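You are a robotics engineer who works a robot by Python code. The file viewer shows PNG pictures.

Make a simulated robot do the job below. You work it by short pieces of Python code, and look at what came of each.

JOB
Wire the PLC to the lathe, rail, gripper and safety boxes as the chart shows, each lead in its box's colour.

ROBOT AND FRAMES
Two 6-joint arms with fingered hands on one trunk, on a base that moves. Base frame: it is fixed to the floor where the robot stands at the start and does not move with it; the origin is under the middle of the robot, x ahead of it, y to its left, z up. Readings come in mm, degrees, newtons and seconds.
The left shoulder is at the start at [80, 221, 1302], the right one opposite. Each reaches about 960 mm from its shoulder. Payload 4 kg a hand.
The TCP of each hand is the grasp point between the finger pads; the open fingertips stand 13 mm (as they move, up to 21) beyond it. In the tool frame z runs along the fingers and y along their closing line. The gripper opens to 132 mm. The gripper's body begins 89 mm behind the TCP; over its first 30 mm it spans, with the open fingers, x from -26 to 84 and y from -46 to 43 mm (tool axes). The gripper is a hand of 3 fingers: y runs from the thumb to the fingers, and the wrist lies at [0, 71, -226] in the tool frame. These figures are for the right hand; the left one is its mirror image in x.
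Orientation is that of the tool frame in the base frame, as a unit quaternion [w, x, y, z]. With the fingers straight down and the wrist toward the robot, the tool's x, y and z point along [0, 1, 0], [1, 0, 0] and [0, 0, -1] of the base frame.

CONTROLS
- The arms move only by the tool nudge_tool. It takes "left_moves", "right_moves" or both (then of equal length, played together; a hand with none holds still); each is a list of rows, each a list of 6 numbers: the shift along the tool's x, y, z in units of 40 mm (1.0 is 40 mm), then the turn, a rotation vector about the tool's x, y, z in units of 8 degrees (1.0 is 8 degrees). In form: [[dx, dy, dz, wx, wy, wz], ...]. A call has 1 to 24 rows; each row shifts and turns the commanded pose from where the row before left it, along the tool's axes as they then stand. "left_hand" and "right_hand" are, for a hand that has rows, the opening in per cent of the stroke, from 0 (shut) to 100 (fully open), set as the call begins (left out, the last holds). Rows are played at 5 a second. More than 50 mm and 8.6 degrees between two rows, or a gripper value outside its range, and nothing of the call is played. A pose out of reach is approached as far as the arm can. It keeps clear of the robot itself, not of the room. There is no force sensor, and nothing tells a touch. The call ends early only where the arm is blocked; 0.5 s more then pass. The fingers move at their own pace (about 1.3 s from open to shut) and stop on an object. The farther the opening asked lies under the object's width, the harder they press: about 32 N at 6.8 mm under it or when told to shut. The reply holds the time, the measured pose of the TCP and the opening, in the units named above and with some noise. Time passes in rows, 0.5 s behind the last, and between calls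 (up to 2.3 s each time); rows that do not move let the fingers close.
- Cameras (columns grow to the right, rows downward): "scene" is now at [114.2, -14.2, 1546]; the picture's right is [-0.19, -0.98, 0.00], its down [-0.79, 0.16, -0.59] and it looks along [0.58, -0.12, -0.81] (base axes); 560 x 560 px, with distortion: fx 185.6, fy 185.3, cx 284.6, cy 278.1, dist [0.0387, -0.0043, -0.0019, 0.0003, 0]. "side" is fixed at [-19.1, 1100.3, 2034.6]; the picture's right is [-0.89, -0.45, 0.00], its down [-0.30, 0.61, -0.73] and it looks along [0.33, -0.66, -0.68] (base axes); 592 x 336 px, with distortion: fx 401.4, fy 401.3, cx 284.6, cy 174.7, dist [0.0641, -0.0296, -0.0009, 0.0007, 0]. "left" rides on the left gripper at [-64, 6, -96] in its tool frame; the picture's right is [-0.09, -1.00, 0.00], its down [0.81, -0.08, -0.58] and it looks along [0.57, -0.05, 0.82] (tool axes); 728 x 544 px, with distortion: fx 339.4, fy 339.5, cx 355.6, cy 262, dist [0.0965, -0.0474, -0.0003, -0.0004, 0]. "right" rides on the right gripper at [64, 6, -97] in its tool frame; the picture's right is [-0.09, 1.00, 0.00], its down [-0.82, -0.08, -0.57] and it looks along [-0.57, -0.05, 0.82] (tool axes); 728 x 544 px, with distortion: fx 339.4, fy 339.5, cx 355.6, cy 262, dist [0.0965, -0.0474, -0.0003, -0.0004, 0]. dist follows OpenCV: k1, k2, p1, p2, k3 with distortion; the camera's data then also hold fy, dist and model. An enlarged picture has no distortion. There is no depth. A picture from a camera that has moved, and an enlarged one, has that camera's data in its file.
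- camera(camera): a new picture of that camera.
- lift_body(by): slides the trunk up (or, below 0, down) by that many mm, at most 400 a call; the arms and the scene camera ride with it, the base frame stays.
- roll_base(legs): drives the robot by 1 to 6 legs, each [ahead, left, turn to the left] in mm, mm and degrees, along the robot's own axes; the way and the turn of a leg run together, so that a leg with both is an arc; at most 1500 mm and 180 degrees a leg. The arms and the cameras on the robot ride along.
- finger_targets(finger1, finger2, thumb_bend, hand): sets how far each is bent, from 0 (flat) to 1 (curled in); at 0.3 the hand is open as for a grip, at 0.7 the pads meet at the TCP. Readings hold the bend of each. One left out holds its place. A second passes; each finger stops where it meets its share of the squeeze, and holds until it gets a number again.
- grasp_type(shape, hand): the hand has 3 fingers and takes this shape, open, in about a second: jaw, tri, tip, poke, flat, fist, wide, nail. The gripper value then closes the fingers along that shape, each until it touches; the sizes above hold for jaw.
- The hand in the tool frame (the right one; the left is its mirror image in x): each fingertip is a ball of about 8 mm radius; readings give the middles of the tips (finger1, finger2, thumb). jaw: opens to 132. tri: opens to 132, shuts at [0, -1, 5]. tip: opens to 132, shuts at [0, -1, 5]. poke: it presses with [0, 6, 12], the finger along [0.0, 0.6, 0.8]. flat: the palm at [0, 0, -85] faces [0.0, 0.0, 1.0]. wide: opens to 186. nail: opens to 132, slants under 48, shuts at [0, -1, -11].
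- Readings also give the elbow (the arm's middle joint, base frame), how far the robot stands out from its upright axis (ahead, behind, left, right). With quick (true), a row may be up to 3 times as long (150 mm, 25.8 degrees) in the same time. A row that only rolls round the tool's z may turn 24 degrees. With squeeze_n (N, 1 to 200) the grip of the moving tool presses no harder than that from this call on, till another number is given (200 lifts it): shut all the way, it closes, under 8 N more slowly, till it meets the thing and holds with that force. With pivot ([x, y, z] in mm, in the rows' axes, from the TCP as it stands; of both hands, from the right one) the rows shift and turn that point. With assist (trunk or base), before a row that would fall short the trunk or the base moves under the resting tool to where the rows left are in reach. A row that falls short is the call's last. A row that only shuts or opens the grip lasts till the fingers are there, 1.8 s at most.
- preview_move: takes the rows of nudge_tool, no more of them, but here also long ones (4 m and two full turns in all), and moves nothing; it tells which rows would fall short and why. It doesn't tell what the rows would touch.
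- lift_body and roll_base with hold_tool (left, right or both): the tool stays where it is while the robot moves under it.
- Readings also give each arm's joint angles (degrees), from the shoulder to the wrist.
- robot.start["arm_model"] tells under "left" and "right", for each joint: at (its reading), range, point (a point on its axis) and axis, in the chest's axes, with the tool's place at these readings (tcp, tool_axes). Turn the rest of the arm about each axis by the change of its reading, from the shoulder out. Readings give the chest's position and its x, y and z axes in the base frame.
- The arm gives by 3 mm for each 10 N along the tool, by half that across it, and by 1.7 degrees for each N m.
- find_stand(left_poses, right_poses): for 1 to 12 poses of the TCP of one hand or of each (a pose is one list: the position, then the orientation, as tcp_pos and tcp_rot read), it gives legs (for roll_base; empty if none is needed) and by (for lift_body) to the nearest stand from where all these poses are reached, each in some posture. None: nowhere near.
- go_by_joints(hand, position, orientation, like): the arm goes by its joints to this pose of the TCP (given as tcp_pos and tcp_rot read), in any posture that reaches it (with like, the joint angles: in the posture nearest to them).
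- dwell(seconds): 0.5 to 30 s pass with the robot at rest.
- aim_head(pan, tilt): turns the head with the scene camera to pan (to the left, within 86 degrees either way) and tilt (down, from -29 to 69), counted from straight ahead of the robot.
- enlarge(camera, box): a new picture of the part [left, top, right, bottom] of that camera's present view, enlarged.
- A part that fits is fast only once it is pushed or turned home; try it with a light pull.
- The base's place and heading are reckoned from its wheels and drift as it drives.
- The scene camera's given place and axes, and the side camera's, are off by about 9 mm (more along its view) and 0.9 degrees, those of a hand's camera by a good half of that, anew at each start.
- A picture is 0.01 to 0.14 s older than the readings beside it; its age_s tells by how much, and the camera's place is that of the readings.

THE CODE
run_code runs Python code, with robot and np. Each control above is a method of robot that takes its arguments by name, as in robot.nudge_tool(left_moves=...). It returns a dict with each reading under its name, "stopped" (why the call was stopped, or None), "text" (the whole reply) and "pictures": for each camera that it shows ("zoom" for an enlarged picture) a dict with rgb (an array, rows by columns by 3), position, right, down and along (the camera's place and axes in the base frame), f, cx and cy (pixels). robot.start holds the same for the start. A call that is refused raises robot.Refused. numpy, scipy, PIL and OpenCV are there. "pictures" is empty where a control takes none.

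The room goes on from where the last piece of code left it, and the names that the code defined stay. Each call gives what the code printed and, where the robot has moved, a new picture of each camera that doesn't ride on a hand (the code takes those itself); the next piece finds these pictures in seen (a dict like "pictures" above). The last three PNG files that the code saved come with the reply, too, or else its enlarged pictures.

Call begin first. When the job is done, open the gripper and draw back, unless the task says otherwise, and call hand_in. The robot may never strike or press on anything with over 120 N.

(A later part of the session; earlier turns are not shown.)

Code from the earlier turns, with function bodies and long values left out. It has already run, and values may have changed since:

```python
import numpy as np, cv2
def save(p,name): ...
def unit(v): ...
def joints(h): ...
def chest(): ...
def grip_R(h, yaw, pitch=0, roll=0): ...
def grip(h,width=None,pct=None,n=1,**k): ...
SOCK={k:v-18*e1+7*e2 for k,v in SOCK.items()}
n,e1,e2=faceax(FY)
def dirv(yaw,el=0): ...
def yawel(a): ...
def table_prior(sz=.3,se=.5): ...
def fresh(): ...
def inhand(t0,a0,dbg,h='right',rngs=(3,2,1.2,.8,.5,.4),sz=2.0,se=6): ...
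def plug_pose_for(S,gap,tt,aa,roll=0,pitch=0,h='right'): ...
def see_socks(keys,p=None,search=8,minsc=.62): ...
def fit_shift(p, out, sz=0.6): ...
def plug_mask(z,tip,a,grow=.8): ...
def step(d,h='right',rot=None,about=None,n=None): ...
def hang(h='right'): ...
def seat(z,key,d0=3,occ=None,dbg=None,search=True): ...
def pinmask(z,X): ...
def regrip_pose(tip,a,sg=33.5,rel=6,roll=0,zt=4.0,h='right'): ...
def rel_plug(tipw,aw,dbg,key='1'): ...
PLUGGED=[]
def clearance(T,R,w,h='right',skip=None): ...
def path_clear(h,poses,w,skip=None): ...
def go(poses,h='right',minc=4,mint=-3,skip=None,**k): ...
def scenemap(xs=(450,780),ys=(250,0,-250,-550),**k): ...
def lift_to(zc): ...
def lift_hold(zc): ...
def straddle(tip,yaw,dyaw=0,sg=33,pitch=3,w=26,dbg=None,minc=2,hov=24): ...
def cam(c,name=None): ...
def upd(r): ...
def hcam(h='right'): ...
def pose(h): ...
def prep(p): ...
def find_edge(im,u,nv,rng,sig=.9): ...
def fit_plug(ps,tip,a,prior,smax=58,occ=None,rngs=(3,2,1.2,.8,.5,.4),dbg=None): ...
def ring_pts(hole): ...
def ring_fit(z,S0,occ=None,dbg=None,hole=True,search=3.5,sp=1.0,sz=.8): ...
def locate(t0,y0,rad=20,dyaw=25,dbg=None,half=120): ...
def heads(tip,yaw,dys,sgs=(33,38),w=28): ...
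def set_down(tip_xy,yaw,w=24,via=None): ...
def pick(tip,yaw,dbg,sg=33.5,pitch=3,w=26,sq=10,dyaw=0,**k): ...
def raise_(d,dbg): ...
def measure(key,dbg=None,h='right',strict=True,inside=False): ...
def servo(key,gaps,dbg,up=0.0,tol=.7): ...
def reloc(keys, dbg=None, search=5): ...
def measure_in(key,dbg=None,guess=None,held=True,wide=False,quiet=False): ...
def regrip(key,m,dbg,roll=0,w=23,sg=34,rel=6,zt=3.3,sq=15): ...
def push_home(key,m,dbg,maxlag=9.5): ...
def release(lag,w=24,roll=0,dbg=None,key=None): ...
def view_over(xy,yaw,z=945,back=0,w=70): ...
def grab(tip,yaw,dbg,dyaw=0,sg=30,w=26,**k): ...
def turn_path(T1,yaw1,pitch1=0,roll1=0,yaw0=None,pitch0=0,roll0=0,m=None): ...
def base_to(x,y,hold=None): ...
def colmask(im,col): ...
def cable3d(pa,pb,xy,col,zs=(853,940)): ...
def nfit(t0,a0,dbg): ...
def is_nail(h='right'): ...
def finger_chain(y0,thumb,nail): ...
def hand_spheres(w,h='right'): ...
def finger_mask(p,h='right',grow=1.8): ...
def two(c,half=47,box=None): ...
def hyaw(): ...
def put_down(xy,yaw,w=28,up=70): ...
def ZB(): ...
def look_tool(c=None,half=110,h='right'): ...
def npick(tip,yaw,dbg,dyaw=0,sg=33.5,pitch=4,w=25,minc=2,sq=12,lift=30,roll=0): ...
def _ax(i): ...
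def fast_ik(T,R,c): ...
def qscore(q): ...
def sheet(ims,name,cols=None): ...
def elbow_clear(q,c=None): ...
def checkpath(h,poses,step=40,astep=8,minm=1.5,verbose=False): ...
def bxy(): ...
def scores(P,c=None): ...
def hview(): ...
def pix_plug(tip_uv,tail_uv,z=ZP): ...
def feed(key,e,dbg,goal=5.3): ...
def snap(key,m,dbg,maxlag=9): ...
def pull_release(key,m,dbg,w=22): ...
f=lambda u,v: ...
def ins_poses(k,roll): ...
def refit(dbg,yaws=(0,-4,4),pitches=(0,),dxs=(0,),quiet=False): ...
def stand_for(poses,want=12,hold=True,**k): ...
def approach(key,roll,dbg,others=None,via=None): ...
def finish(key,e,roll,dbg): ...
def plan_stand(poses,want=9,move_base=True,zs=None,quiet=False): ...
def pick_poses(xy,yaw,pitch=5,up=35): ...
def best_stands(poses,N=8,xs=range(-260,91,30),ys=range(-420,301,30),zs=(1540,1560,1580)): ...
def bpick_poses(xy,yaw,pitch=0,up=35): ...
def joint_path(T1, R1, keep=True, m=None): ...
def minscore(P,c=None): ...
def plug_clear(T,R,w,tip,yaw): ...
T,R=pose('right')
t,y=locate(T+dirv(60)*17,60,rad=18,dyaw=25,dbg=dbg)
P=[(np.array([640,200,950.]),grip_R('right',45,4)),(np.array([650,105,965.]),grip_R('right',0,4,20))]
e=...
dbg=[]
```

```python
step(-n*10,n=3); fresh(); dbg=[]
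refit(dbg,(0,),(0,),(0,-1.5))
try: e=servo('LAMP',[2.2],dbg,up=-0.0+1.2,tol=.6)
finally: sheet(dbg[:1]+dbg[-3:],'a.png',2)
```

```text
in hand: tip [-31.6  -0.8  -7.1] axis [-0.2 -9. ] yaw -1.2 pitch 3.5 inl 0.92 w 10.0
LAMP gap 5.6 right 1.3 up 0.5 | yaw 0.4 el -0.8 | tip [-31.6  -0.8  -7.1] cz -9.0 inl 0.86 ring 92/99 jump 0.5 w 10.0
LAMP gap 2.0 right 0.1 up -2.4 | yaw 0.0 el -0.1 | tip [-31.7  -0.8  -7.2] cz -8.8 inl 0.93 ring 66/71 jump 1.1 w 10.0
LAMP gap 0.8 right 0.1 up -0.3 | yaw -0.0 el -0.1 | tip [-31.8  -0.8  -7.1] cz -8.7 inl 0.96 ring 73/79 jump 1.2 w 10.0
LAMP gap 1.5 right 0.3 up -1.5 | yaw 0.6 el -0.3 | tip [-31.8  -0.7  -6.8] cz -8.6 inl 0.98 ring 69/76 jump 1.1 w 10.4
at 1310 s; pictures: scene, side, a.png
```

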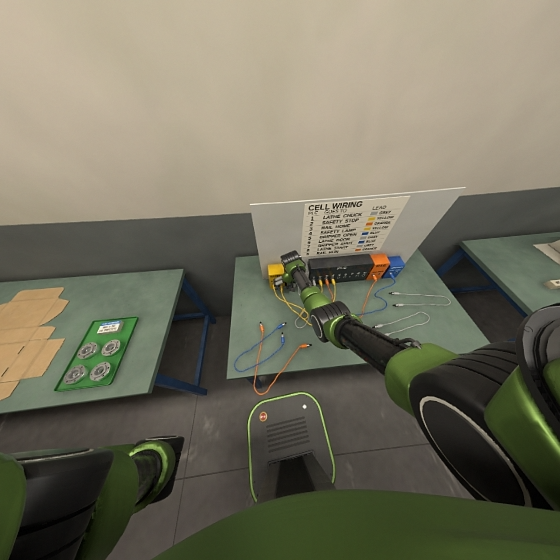

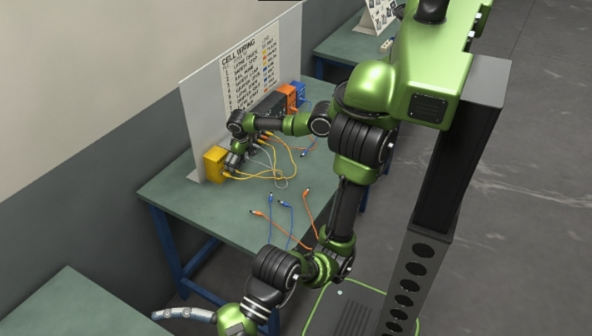

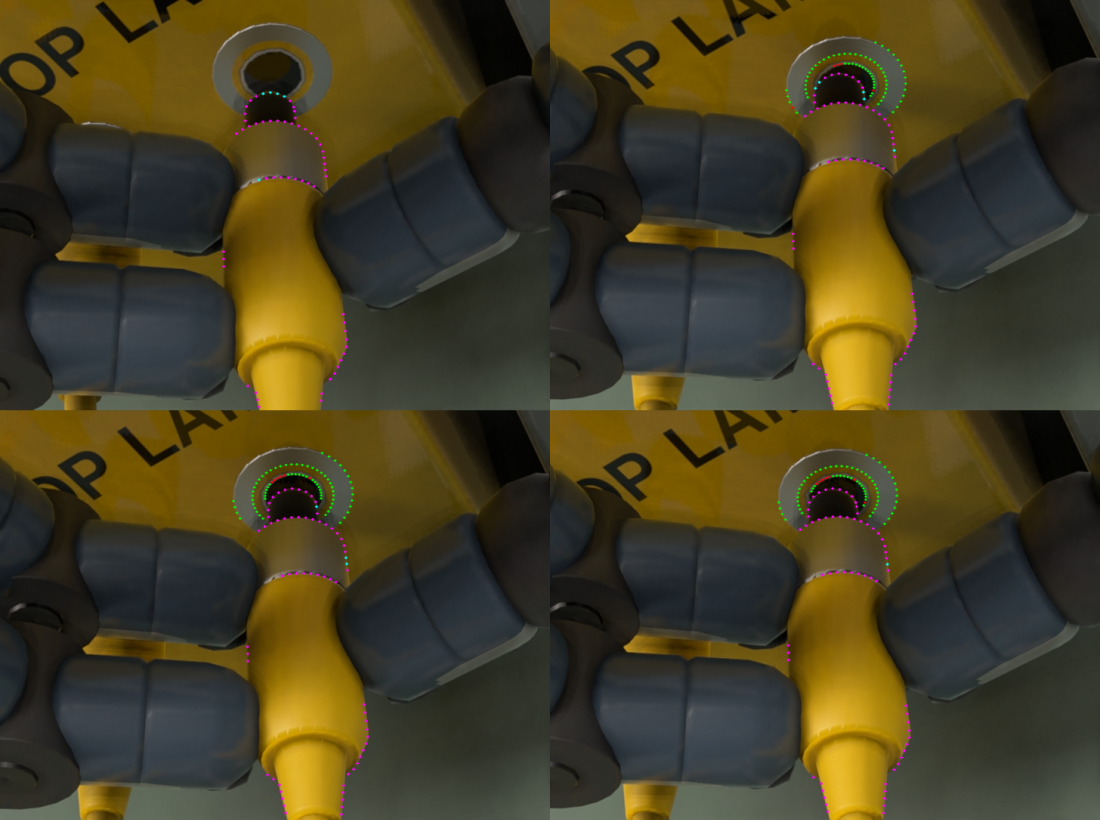

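```python
dbg=[]
try:
    m=finish('LAMP',e,30,dbg)
finally: sheet(dbg[-6:],'a.png',3)
```

```text
LAMP depth 0.8 yaw 1.0 el -1.7 | tip [-31.   -1.1  -5.6] cy -0.4 cz -8.1 inl 0.91 ring 33 | tcp-face 30.0 w 10.2 roll 30.2 pitch 2.8 yaw 1.1
   cmd 4.0 lag 0.8 slip 0.8 rot 1.6
LAMP depth 2.1 yaw 1.0 el -2.1 | tip [-30.6  -1.1  -5.6] cy -0.4 cz -8.3 inl 0.93 ring 37 | tcp-face 28.2 w 10.2 roll 30.1 pitch 2.7 yaw 1.1
   cmd 7.0 lag 1.9 slip 1.2 rot 1.9
LAMP depth 4.8 yaw 0.6 el -1.5 | tip [-30.7  -1.2  -5.9] cy -0.4 cz -8.3 inl 0.93 ring 26 | tcp-face 25.5 w 10.3 roll 30.2 pitch 2.8 yaw 1.2
   cmd 9.0 lag 1.2 slip 1.2 rot 1.3
LAMP depth 5.1 yaw 1.0 el -1.9 | tip [-30.5  -1.1  -5.7] cy -0.4 cz -8.3 inl 0.93 ring 20 | tcp-face 25.1 w 10.3 roll 30.2 pitch 2.7 yaw 1.2
   cmd 11.0 lag 3.2 slip 1.4 rot 1.7
right w 20.9 bend [0.69, 0.69, 0.48] tips [[12.6, 18.6, -11.1], [-12.8, 18.7, -10.2], [0.0, -20.4, -11.8]]
LAMP depth 5.9 yaw -1.0 el 0.2 | tip [-28.8  -1.9  -6.6] cy -1.0 cz -7.6 inl 0.93 ring 30 | tcp-face 22.5 w 20.9 roll 30.2 pitch 2.7 yaw 1.1
LAMP depth 6.7 yaw -1.5 el 1.2 | tip [-35.4  -0.3  -7.2] cy -0.3 cz -10.6 inl 0.88 ring 17 | tcp-face 27.5 w 21.8 roll 30.0 pitch 7.3 yaw -0.9
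right w 11.4 bend [0.73, 0.73, 0.53] tips [[12.2, 12.6, -11.6], [-12.2, 11.3, -11.3], [-1.1, -13.0, -13.8]]
LAMP depth 7.0 yaw -2.2 el 0.5 | tip [-35.7  -0.4  -7.8] cy 0.1 cz -11.3 inl 1.00 ring 15 | tcp-face 27.4 w 11.3 roll 30.0 pitch 7.2 yaw -0.8
LAMP depth 7.3 yaw -0.7 el 1.7 | tip [-36.9  -0.3  -7.1] cy 0.1 cz -9.9 inl 0.95 ring 16 | tcp-face 28.7 w 11.2 roll 30.1 pitch 6.0 yaw 0.8
LAMP depth 7.2 yaw -0.6 el 1.9 | tip [-36.6  -0.1  -7. ] cy 0.2 cz -9.5 inl 0.91 ring 13 | tcp-face 28.5 w 10.0 roll 30.0 pitch 5.9 yaw 0.8
   cmd 2.5 lag 2.2 slip 0.4
LAMP depth 7.4 yaw -1.0 el 2.1 | tip [-36.4  -0.3  -7.4] cy 0.1 cz -9.7 inl 0.95 ring 16 | tcp-face 28.0 w 10.0 roll 30.1 pitch 6.0 yaw 0.8
   cmd 5.0 lag 4.2 slip 0.6
LAMP depth 8.5 yaw -0.7 el 2.5 | tip [-36.3   0.1  -7.5] cy 0.1 cz -9.6 inl 0.93 ring 12 | tcp-face 26.8 w 10.0 roll 30.0 pitch 5.9 yaw 0.7
   cmd 7.5 lag 5.2 slip 0.7
LAMP depth 12.1 yaw -0.2 el 0.9 | tip [-35.1  -0.1  -7.7] cy 0.2 cz -10.8 inl 0.97 ring 11 | tcp-face 22.1 w 10.0 roll 30.1 pitch 5.9 yaw 0.8
   cmd 10.0 lag 3.1 slip 1.8
LAMP depth 12.2 yaw -0.2 el 0.1 | tip [-34.8  -0.3  -7.6] cy 0.2 cz -11.1 inl 0.97 ring 11 | tcp-face 21.7 w 10.0 roll 30.0 pitch 5.9 yaw 0.7
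   cmd 11.5 lag 4.4 slip 2.1
at 1323 s; pictures: scene, side, a.png
```

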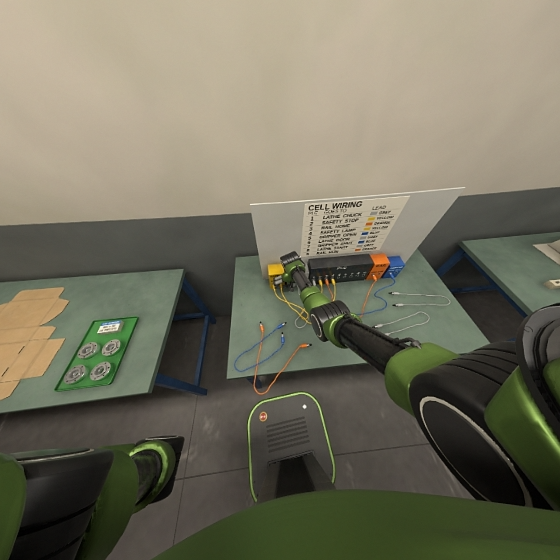

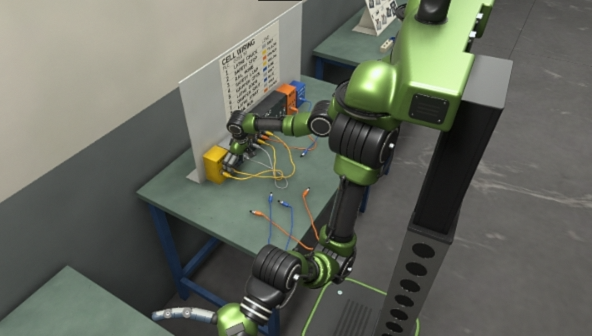

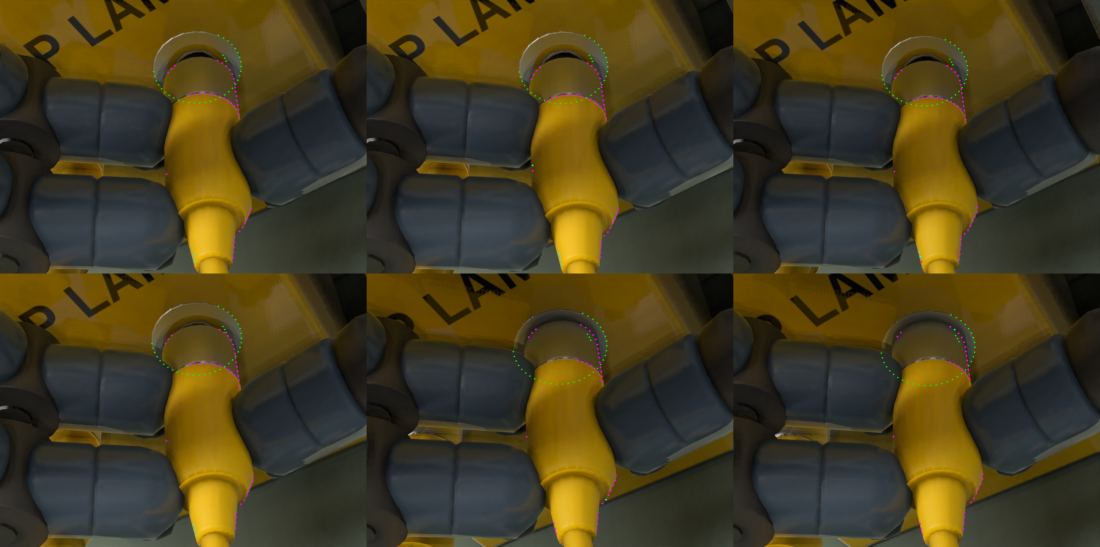

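```python
s=open('lib27.py').read().replace("up=.3)","up=.7)"); open('lib27.py','w').write(s); exec(s)
dbg=[]
try: pull_release('LAMP',m,dbg)
finally: sheet(dbg,'a.png',2)
T,R=pose('right'); go([(T-n*50+[0,-10,40],R),(np.array([600,230,1050.]),grip_R('right',40,15))],quiet=True); fresh()
_=scenemap()
```

```text
LAMP depth 12.0 yaw -0.5 el 0.1 | tip [-36.   -0.7  -6.8] cy 0.1 cz -10.4 inl 0.97 ring 11 | tcp-face 23.1 w 10.0 roll 30.1 pitch 6.0 yaw 0.8
   pull: hand back 1.0 of 6.4
LAMP depth 11.9 yaw -0.9 el 0.3 | tip [-36.3  -0.9  -6.3] cy -0.1 cz -9.6 inl 0.89 ring 11 | tcp-face 23.6 w 10.3 roll 30.0 pitch 6.0 yaw 0.8
right w 21.4 bend [0.69, 0.69, 0.48] tips [[11.8, 18.2, -11.3], [-11.7, 18.6, -11.2], [0.3, -19.2, -12.4]]
at 1333 s; pictures: scene, side, a.png, map.png
```

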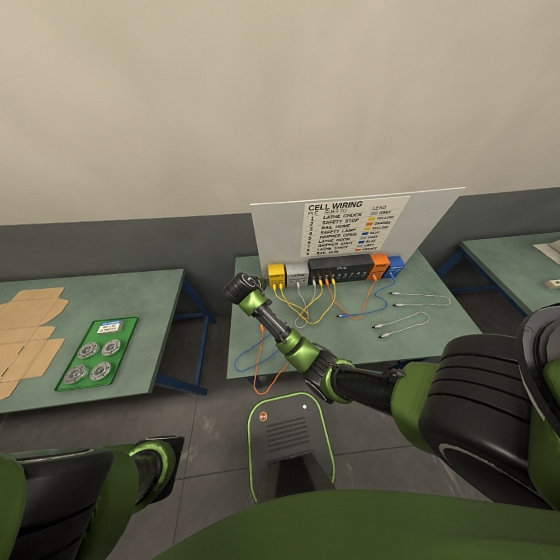

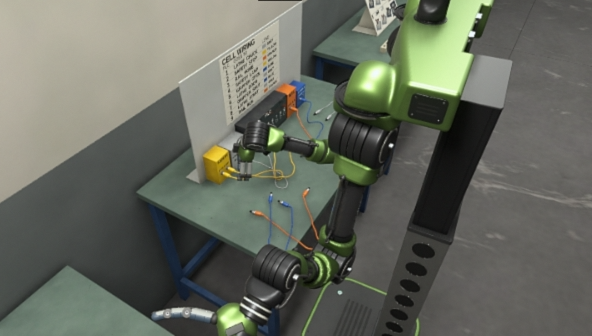

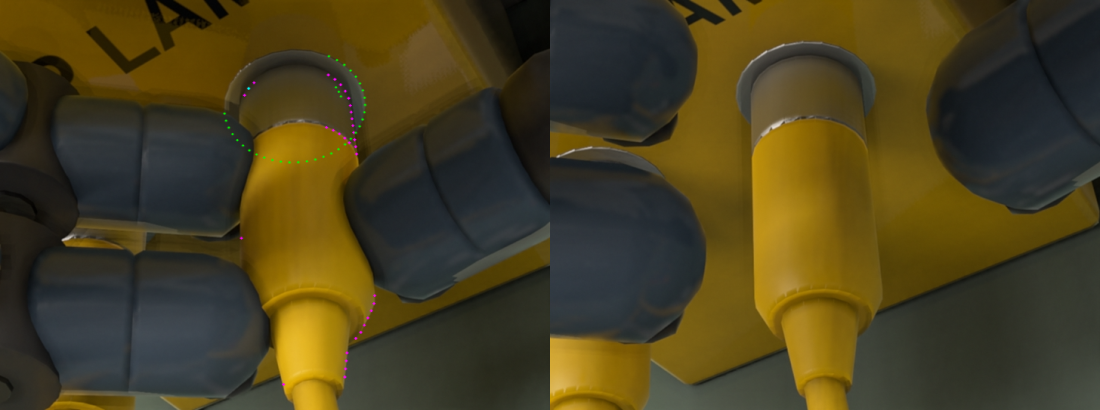

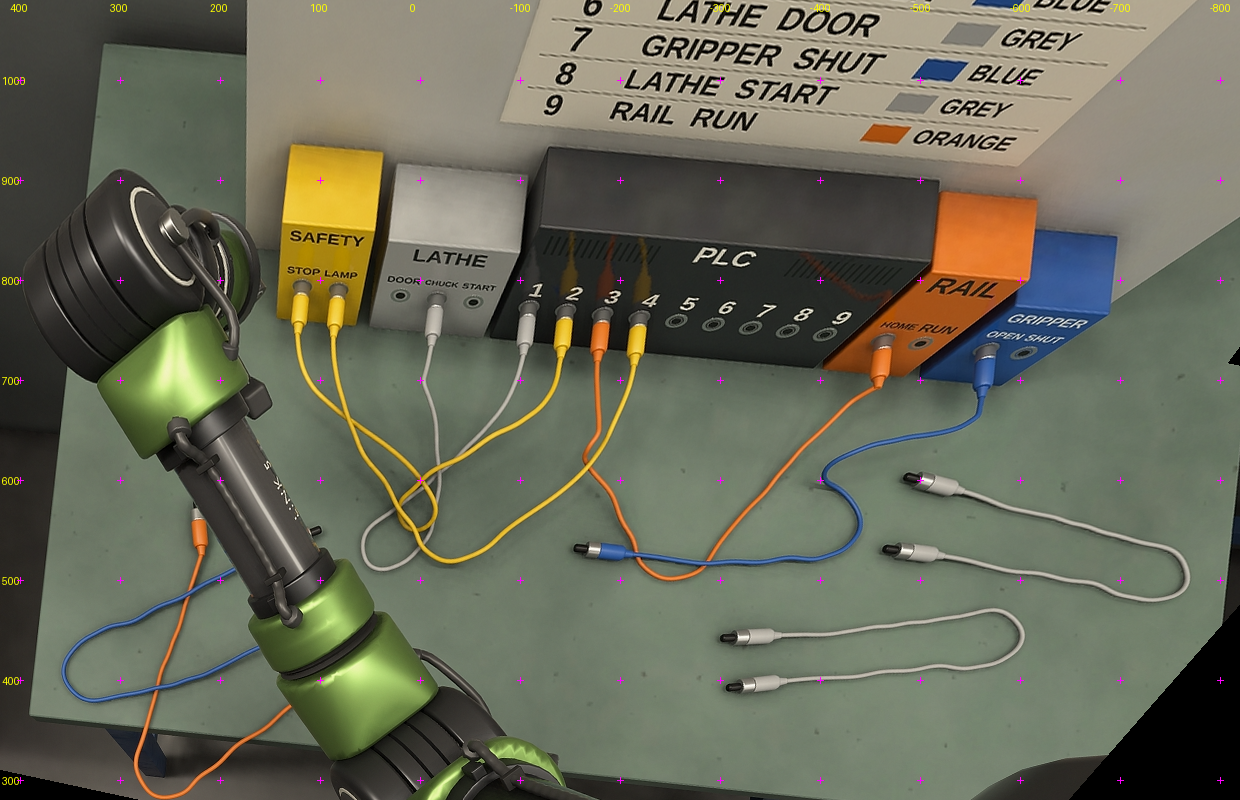

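```python
src='''
def restand(poses,want=11,z_hand=1060):
    # free hand: park it in the air before the shoulder, drive, set the trunk
    st=plan_stand(poses,want=want); b=bxy(); c=chest()[0]
    if st[3]<3: raise RuntimeError('no stand')
    if np.hypot(st[0]-b[0],st[1]-b[1])<=8:
        if st[2]>c[2] or pose('right')[0][2]+st[2]-c[2]>990: lift_to(st[2])
        else: lift_hold(st[2])
        fresh(); return st
    if st[2]>c[2]: lift_to(st[2]); fresh(); c=chest()[0]
    x=min(st[0],66); rad=min(480,610-(max(x,b[0])+76))
    Tp=np.array([c[0]+76+rad,c[1]-222,max(z_hand,z_hand+c[2]-st[2]-30)]); pit=float(np.clip((Tp[2]-(c[2]-560))*.13,5,45))
    P=joint_path(Tp,grip_R('right',15,pit)); go(P,astep=8,step=35,quiet=True)
    base_to(x,st[1]); lift_to(st[2]); fresh(); return st
def hover(xy,yaw,z=915,back=45,w=24):
    T=np.array([xy[0],xy[1],z])-dirv(yaw)*back; R=grip_R('right',yaw,5); Tu=T.copy(); Tu[2]=max(975,z)
    if qscore(fast_ik(Tu,R,chest()[0]))<3: Tu[2]=z+15
    P=joint_path(Tu,R)+[(T,R)]; print('min score',minscore(P)); go(P,astep=8,hand=w/1.32,quiet=True); fresh()
'''
open('lib30.py','w').write(src); exec(src)
restand(pick_poses((532,-153),86)+ins_poses('5',30))
hover((532,-153),86); save(hview(),'a.png')
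```

```text
stand [  63.6  181.1 1480.    10.3]
min score 8.1
at 1346 s; pictures: scene, side, a.png
```

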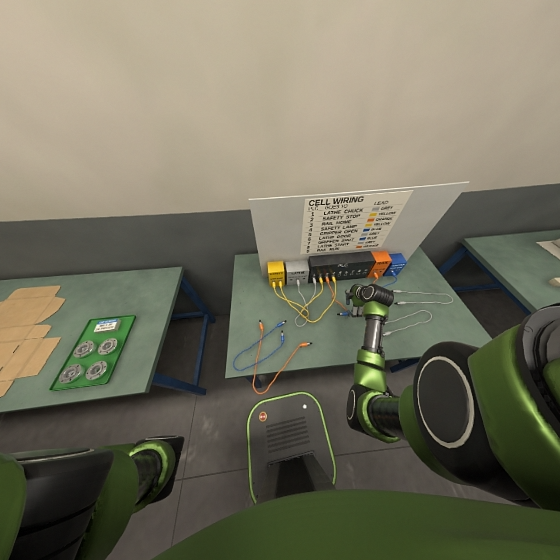

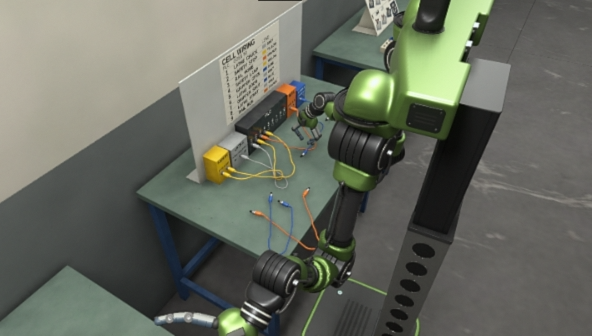

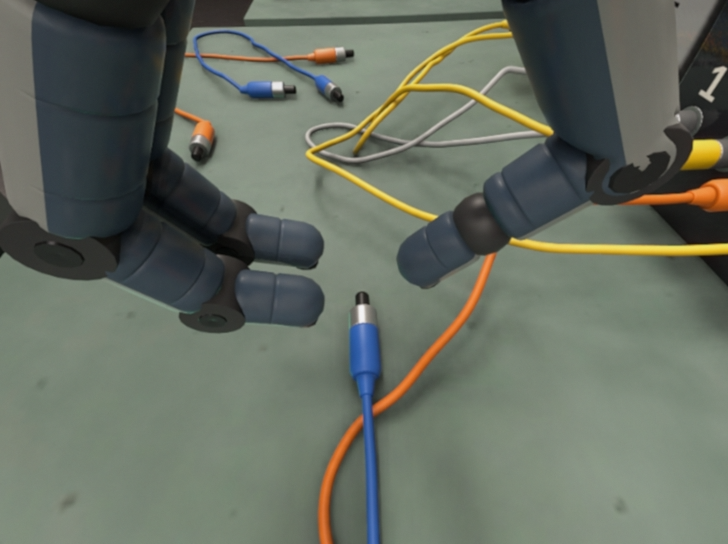

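```python
src='''
QS={'neg':False}
def qscore(q):
    if q is None: return -99
    s=min(115+q[5],(q[3]-18)*.45,(147-q[3])*.6,(172-abs(q[6]))*.6,(110-abs(q[4]))*.5,(100-abs(q[0]))*.5,(q[1]+55)*.5,-q[5]-12)
    return min(s,-q[6]) if QS['neg'] else s
def with_neg(f,*a,**k):
    QS['neg']=True
    try: return f(*a,**k)
    finally: QS['neg']=False
'''
open('lib31.py','w').write(src); exec(src)
T,R=pose('right'); go((T+[0,0,70],R),quiet=True)
with_neg(restand,pick_poses((532,-153),86,up=70)+ins_poses('5',30))
hover((532,-153),86); print(joints('right')); save(hview(),'a.png')
```

```text
stand [  66.   -90.  1480.6   11. ]
base [68.5, -88.0, -0.7] None
min score 8.9
[ -18.3   -8.5    0.   110.9  -11.5  -63.7 -154.8]
at 1365 s; pictures: scene, side, a.png
```

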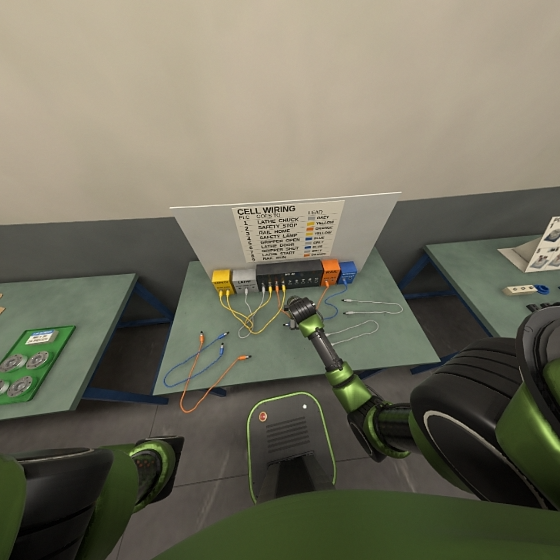

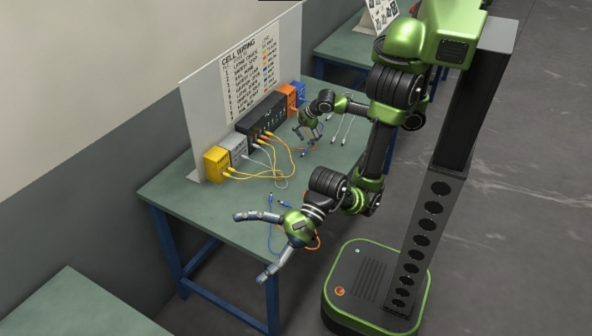

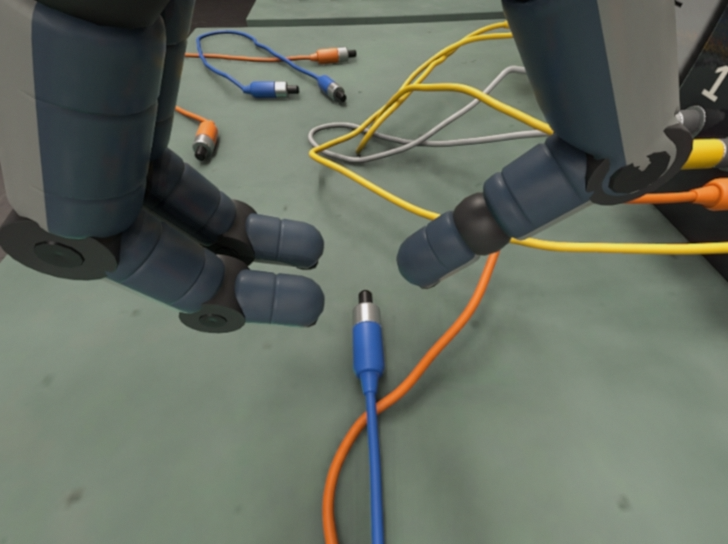

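```python
dbg=[]; t,y=pix_plug((365,290),(371,392)); t,y=locate(t,y,rad=6,dyaw=8)
try:
    npick(t,y,dbg,sg=34,pitch=4.5,sq=13,w=22); dbg.append(hview())
    P=[(np.array([535,-200,930.]),grip_R('right',70,4)),(np.array([580,-225,945.]),grip_R('right',0,4,20))]; go(P,step=14,quiet=True)
    e=approach('5',30,dbg)
finally: sheet(dbg[:3]+dbg[-1:],'a.png',2)
```

```text
pix [ 534.  -154.2  859.5] 84 len 58
plug [ 533.6 -154.7  858.8] yaw 83.7 sc 1.68 inl 0.96 gap 208.5
in hand: tip [-34.4  -0.8  -7.2] axis [-0.4 -9. ] yaw -0.7 pitch 3.0 inl 1.00 w 10.8
in hand: tip [-34.2  -0.6  -7.2] axis [-0.4 -9.2] yaw -0.4 pitch 3.3 inl 0.88 w 10.9
coarse 5 0.81 [-3.6  0.8]
coarse 6 0.78 [-2.8  1.1]
shift [-1.6  2.9  0. ]
reloc 5 [-0.9  0.3  0.5] 81 81
reloc 6 [-1.6  0.1  0.5] 81 81
in hand: tip [-34.1  -0.7  -7. ] axis [-0.4 -9.1] yaw -0.5 pitch 3.4 inl 0.87 w 10.8
5 gap 18.3 right -0.1 up 0.2 | yaw -0.1 el 0.0 | tip [-34.1  -0.8  -6.9] cz -9.0 inl 0.87 ring 81/81 jump 2.1 w 10.8
5 gap 9.5 right -0.4 up -1.2 | yaw -0.1 el -0.2 | tip [-34.   -0.8  -7. ] cz -9.2 inl 0.94 ring 61/61 jump 0.9 w 10.8
5 gap 2.9 right 0.0 up 0.1 | yaw -0.2 el -0.2 | tip [-34.   -0.8  -7.1] cz -9.2 inl 0.98 ring 56/56 jump 0.8 w 10.8
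5 gap 1.2 right -0.1 up -0.5 | yaw -0.5 el 0.6 | tip [-34.1  -0.8  -7.2] cz -8.9 inl 0.96 ring 53/53 jump 0.9 w 10.8
at 1386 s; pictures: scene, side, a.png
```

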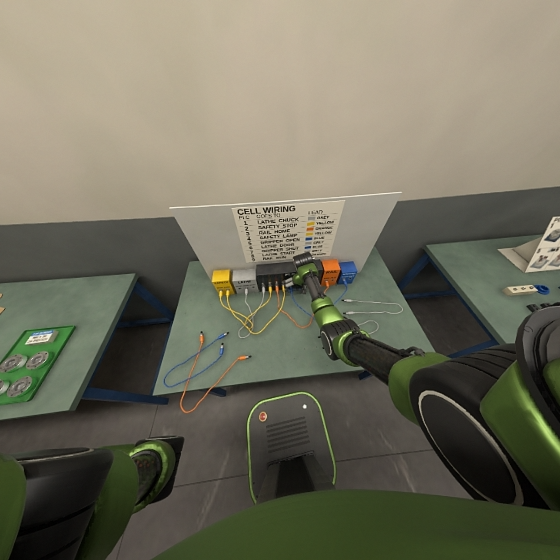

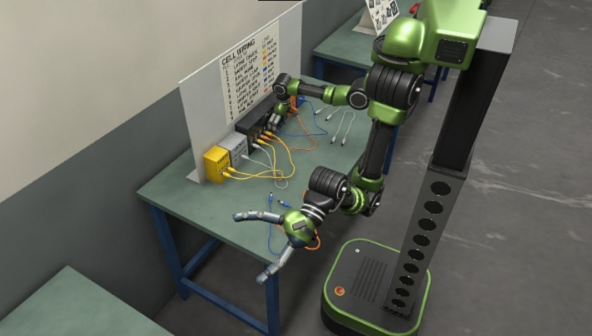

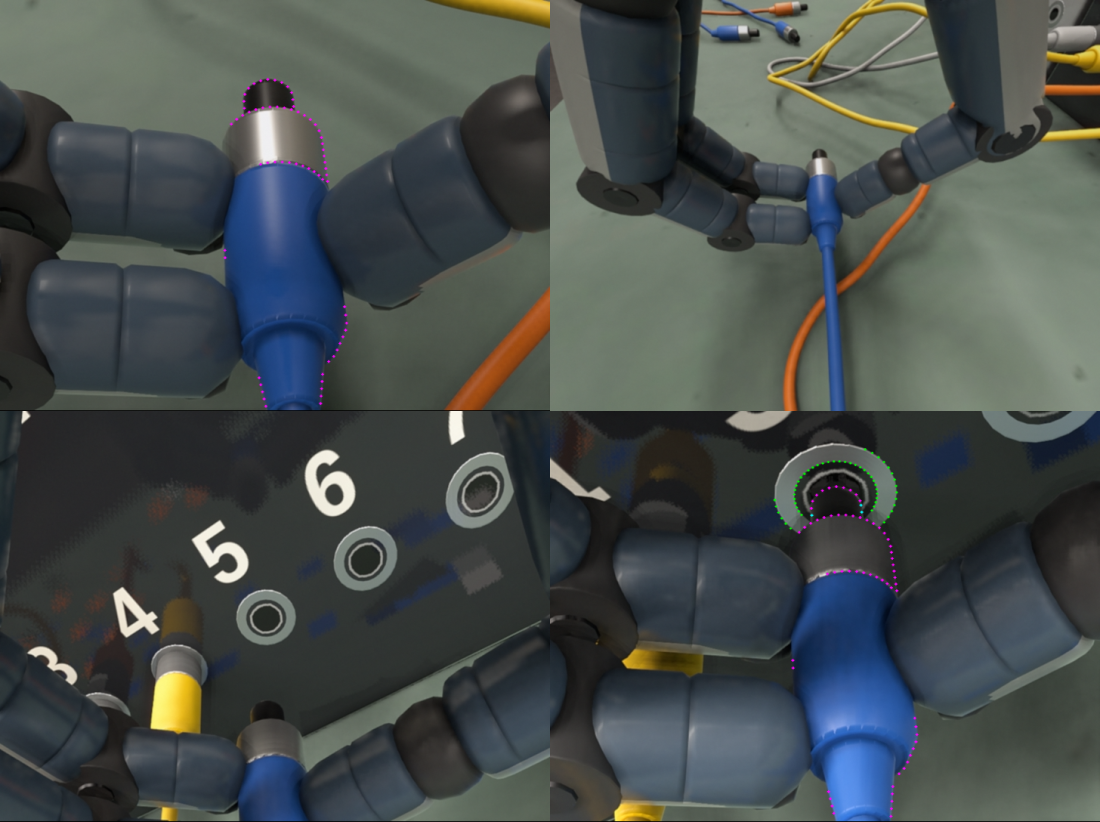

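```python
dbg=[]
try:
    m=finish('5',e,30,dbg)
finally: sheet(dbg[-6:],'a.png',3)
```

```text
5 depth 0.8 yaw -1.3 el -0.3 | tip [-33.9  -1.7  -6.3] cy -0.7 cz -8.2 inl 0.84 ring 44 | tcp-face 32.7 w 10.2 roll 30.2 pitch 3.6 yaw 0.3
   cmd 3.7 lag 2.2 slip 0.1 rot 1.2
5 depth 3.3 yaw -1.5 el 0.4 | tip [-33.5  -1.5  -7.3] cy -0.7 cz -8.7 inl 0.81 ring 40 | tcp-face 29.7 w 10.2 roll 30.1 pitch 3.5 yaw 0.3
   cmd 6.7 lag 2.6 slip 0.6 rot 1.0
5 depth 4.8 yaw -0.9 el 0.3 | tip [-33.6  -1.2  -6.8] cy -0.6 cz -8.5 inl 0.88 ring 22 | tcp-face 28.3 w 10.2 roll 30.1 pitch 3.6 yaw 0.4
   cmd 8.7 lag 1.6 slip 0.5 rot 0.4
5 depth 5.8 yaw -1.1 el 0.6 | tip [-33.3  -1.2  -7.2] cy -0.6 cz -8.6 inl 0.88 ring 21 | tcp-face 27.0 w 10.2 roll 30.0 pitch 3.4 yaw 0.4
   cmd 10.7 lag 3.7 slip 0.8 rot 0.7
right w 21.7 bend [0.69, 0.69, 0.48] tips [[11.2, 18.0, -10.8], [-12.2, 18.5, -11.3], [0.1, -20.3, -12.0]]
5 depth 6.6 yaw -1.3 el 2.1 | tip [-30.9  -1.6  -7.2] cy -1.4 cz -7.8 inl 0.87 ring 25 | tcp-face 23.9 w 21.7 roll 30.1 pitch 3.5 yaw 0.3
5 depth 6.4 yaw -1.3 el 2.4 | tip [-35.2  -0.5  -7.6] cy -0.4 cz -11.4 inl 0.93 ring 23 | tcp-face 27.2 w 21.5 roll 30.3 pitch 8.9 yaw 0.3
right w 11.2 bend [0.72, 0.72, 0.54] tips [[12.2, 13.4, -12.6], [-12.0, 13.2, -10.9], [-1.0, -11.9, -13.9]]
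5 depth 7.2 yaw -2.5 el 1.2 | tip [-36.1  -0.5  -7.5] cy 0.7 cz -11.7 inl 0.93 ring 21 | tcp-face 27.3 w 10.9 roll 30.3 pitch 8.8 yaw 0.3
5 depth 7.1 yaw -0.2 el -0.4 | tip [-35.6  -0.5  -8.1] cy 0.7 cz -12.6 inl 0.88 ring 17 | tcp-face 27.3 w 11.4 roll 30.5 pitch 6.8 yaw 1.6
5 depth 7.4 yaw -0.7 el -0.1 | tip [-36.4  -0.8  -7.3] cy 0.6 cz -11.4 inl 0.91 ring 13 | tcp-face 27.9 w 11.4 roll 30.5 pitch 6.7 yaw 1.5
   cmd 2.5 lag 3.5 slip -0.8
5 depth 7.5 yaw -0.3 el 0.0 | tip [-36.2  -0.6  -7.2] cy 0.5 cz -11.3 inl 0.95 ring 12 | tcp-face 27.6 w 11.3 roll 30.5 pitch 6.6 yaw 1.5
   cmd 5.0 lag 5.7 slip -0.6
5 depth 8.2 yaw -1.1 el 1.4 | tip [-36.1  -0.8  -8.1] cy 0.3 cz -11.2 inl 0.95 ring 15 | tcp-face 26.8 w 11.0 roll 30.5 pitch 6.6 yaw 1.5
   cmd 7.5 lag 6.5 slip -0.6
5 depth 12.1 yaw -0.6 el 1.3 | tip [-36.3  -0.7  -7.6] cy 0.3 cz -10.9 inl 0.87 ring 10 | tcp-face 23.1 w 11.0 roll 30.5 pitch 6.5 yaw 1.6
   cmd 10.0 lag 6.2 slip -0.7
5 depth 12.3 yaw -0.2 el 0.8 | tip [-35.7  -0.6  -7.8] cy 0.3 cz -11.5 inl 0.90 ring 10 | tcp-face 22.3 w 11.0 roll 30.6 pitch 6.6 yaw 1.7
   cmd 11.5 lag 6.3 slip -0.2
at 1398 s; pictures: scene, side, a.png
```

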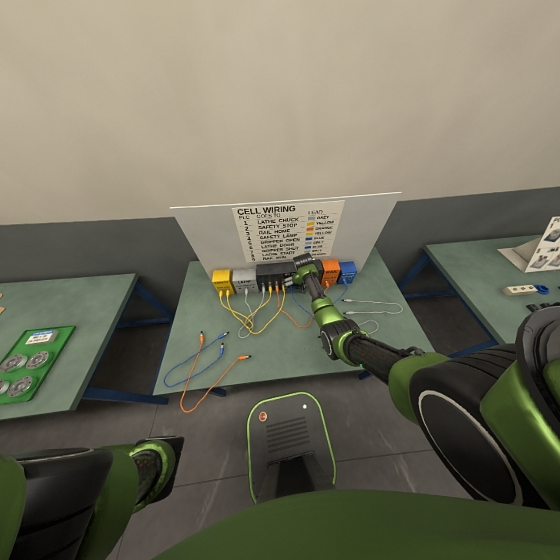

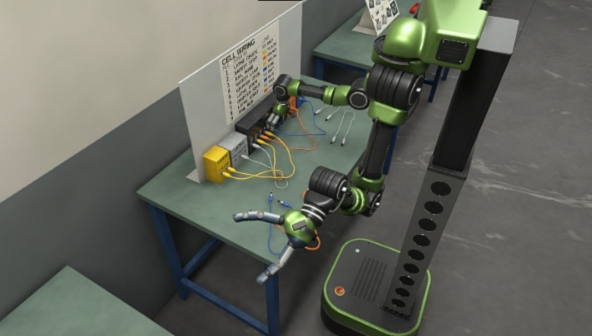

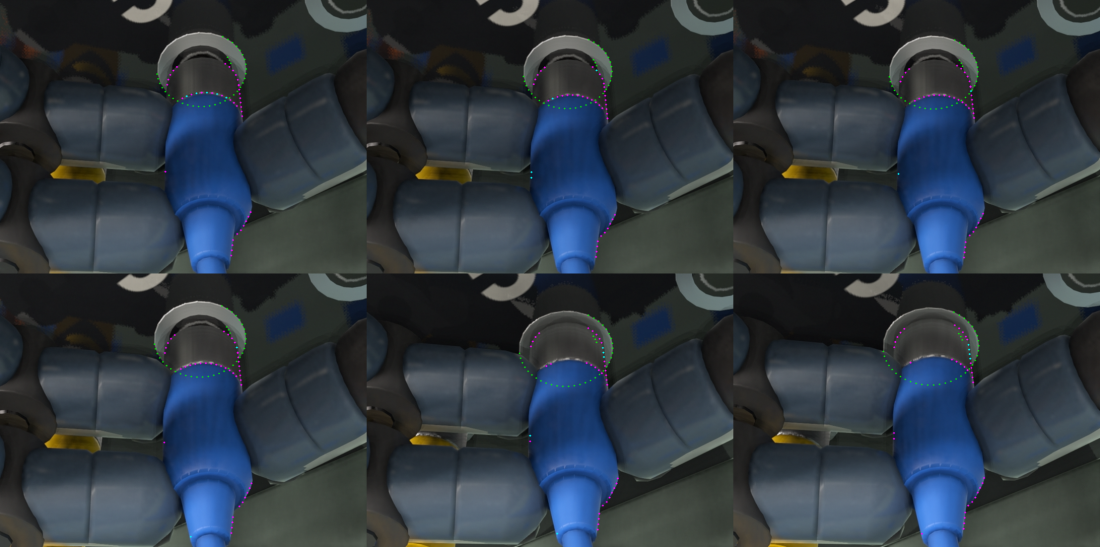

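```python
dbg=[]; m['lag']=min(m['lag'],5)
try: pull_release('5',m,dbg)
finally: sheet(dbg,'a.png',2)
T,R=pose('right'); go([(T-n*50+[0,-10,40],R)],quiet=True); fresh()
_isn=is_nail; P0=list(PLUGGED)
for key,extra in (('DOOR',[]),('START',[]),('9',['8']),('RUN',[]),('SHUT',[])):
    PLUGGED[:]=P0+extra
    for nail in (True,False):
        is_nail=lambda h='right',v=nail:v
        tt=np.array([-35,0,-7. if nail else 7.]); out=[]
        for roll in range(-25,31,5):
            Pi,Ri=plug_pose_for(SOCK[key],-12,tt,unit([-1,0,.1 if nail else .07]),roll); out.append('%d:%.1f/%.1f'%(roll,clearance(Pi,Ri,12)['plug'],clearance(Pi,Ri,20)['plug']))
        print(key,'nail' if nail else 'jaw ',' '.join(out))
is_nail=_isn; PLUGGED[:]=P0
```

```text
5 depth 12.6 yaw -0.2 el -0.3 | tip [-35.8  -1.   -7.6] cy 0.2 cz -12.0 inl 0.91 ring 11 | tcp-face 22.0 w 10.9 roll 30.5 pitch 6.9 yaw 1.6
   pull: hand back -0.7 of 7.0
5 depth 13.4 yaw -1.9 el 2.1 | tip [-37.3  -1.3  -7.2] cy 0.1 cz -9.8 inl 0.84 ring 11 | tcp-face 22.8 w 10.8 roll 30.5 pitch 6.7 yaw 1.6
right w 21.5 bend [0.7, 0.7, 0.48] tips [[12.2, 17.8, -10.6], [-12.0, 17.9, -10.9], [0.2, -20.1, -11.8]]
DOOR nail -25:-11.6/-15.0 -20:-8.0/-10.8 -15:-3.7/-7.3 -10:-1.1/-4.7 -5:0.8/-1.3 0:-1.5/-3.9 5:-4.0/-6.6 10:-7.0/-9.0 15:-10.0/-11.0 20:-13.0/-13.8 25:-15.7/-15.0 30:-15.1/-12.9
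DOOR jaw  -25:3.3/1.1 -20:6.8/4.6 -15:6.6/3.7 -10:5.0/2.4 -5:3.5/0.6 0:1.7/-1.1 5:-0.7/-2.8 10:-3.0/-5.4 15:-5.1/-7.9 20:-7.1/-10.1 25:-10.2/-11.6 30:-13.3/-13.4
START nail -25:-8.5/-8.1 -20:-10.8/-11.0 -15:-12.6/-14.0 -10:-13.1/-16.4 -5:-12.4/-15.8 0:-10.9/-12.8 5:-8.6/-9.8 10:-6.2/-6.9 15:-3.6/-4.4 20:-5.3/-8.0 25:-9.8/-11.5 30:-14.3/-15.7
START jaw  -25:-11.0/-13.2 -20:-8.7/-11.8 -15:-6.9/-9.6 -10:-4.8/-7.1 -5:-2.5/-4.5 0:-0.1/-3.0 5:1.5/-1.5 10:2.9/0.3 15:4.5/1.6 20:2.8/0.6 25:-1.0/-3.1 30:-4.7/-7.0
9 nail -25:-8.6/-8.0 -20:-11.3/-11.0 -15:-13.2/-13.9 -10:-13.9/-16.1 -5:-12.9/-15.4 0:-10.5/-12.7 5:-8.1/-9.7 10:-5.7/-6.7 15:-3.2/-3.8 20:-4.5/-7.0 25:-9.1/-11.1 30:-13.5/-15.7
9 jaw  -25:-11.1/-12.5 -20:-8.1/-11.2 -15:-6.3/-9.1 -10:-4.2/-6.7 -5:-2.0/-4.1 0:0.4/-2.3 5:2.2/-0.8 10:3.6/0.9 15:5.1/2.4 20:3.8/1.6 25:-0.1/-2.2 30:-3.7/-6.0
RUN nail -25:-9.0/-8.2 -20:-11.7/-11.2 -15:-13.5/-14.2 -10:-14.1/-15.7 -5:-12.8/-15.0 0:-10.2/-12.3 5:-7.8/-9.4 10:-5.4/-6.4 15:-2.8/-3.4 20:-1.9/-4.9 25:-6.1/-9.6 30:-10.9/-13.5
RUN jaw  -25:-10.8/-12.2 -20:-7.7/-10.8 -15:-5.9/-8.7 -10:-3.9/-6.3 -5:-1.6/-3.7 0:0.7/-2.0 5:2.5/-0.5 10:3.9/1.3 15:5.4/2.7 20:6.8/3.4 25:3.9/1.6 30:-0.1/-1.8
SHUT nail -25:-9.4/-8.4 -20:-12.2/-11.4 -15:-14.1/-14.2 -10:-14.6/-15.1 -5:-13.0/-14.4 0:-10.2/-11.8 5:-7.2/-8.9 10:-4.8/-5.9 15:-2.2/-3.0 20:0.4/-0.0 25:3.0/2.3 30:5.6/4.5
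SHUT jaw  -25:-10.5/-11.5 -20:-7.4/-10.2 -15:-5.3/-8.1 -10:-3.3/-5.7 -5:-1.0/-3.2 0:1.3/-1.4 5:3.1/0.2 10:4.5/1.9 15:6.1/3.3 20:7.4/4.1 25:8.0/5.1 30:8.8/6.2
at 1406 s; pictures: scene, side, a.png
```

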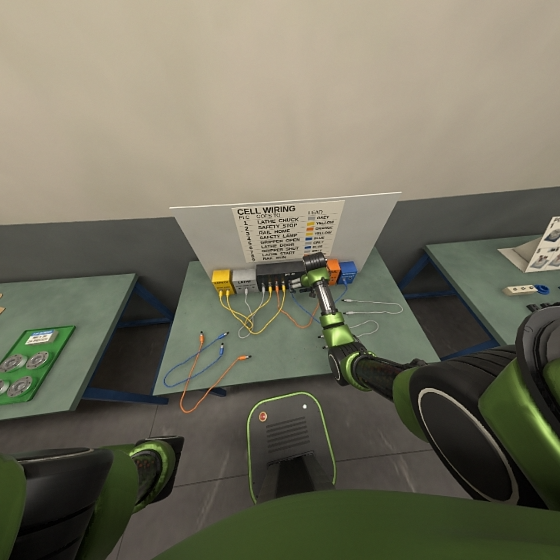

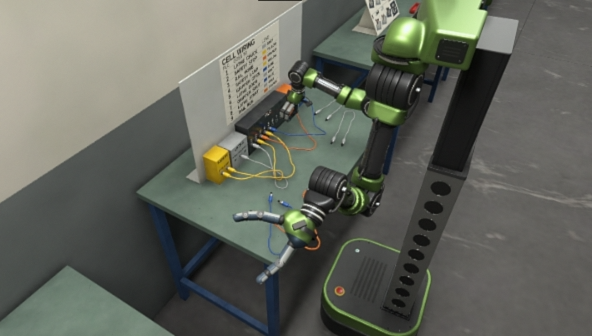

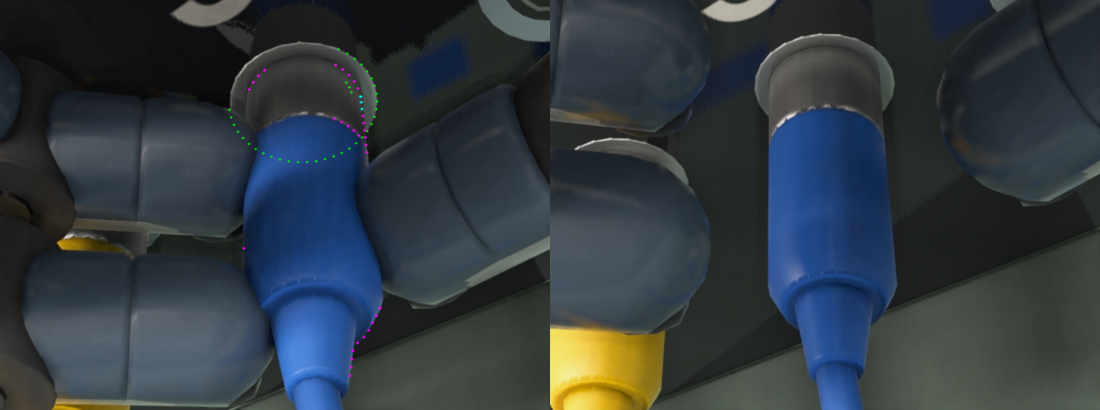

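```python
with_neg(restand,pick_poses((442,-300),94,up=70)+ins_poses('6',30))
T,R=pose('right'); go(joint_path([560,-760,1120],grip_R('right',-10,20)),quiet=True); fresh()
_=scenemap()
```

```text
stand [  90.  -240.  1479.5   11.1]
base [68.6, -241.9, 0.0] None
at 1415 s; pictures: scene, side, map.png
```

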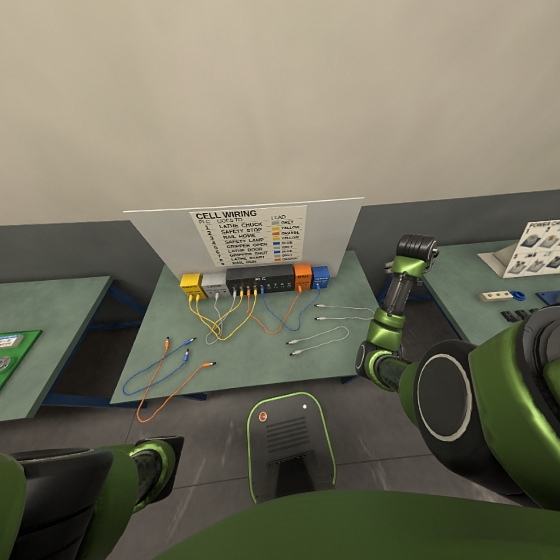

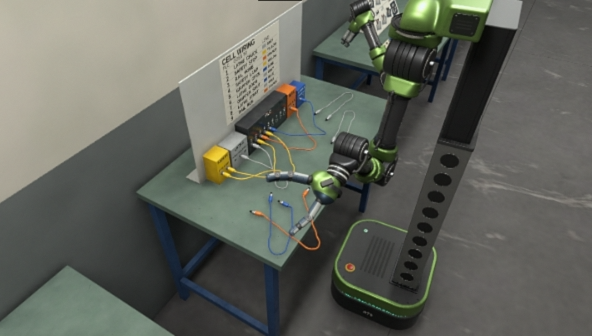

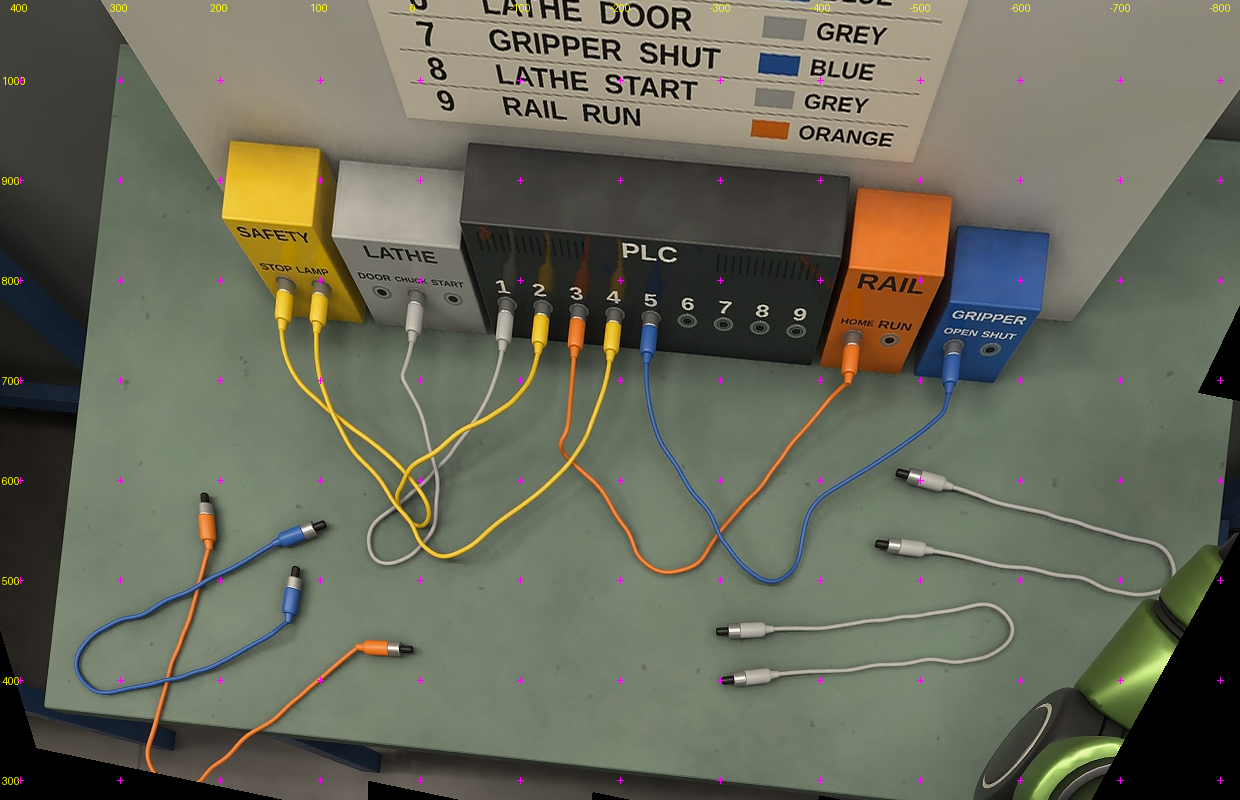

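```python
hover((448,-295),92); print(joints('right')); save(hview(),'a.png')
```

```text
min score 7.7
[ -23.2  -20.     0.   120.3  -11.5  -61.2 -155. ]
at 1420 s; pictures: scene, side, a.png
```

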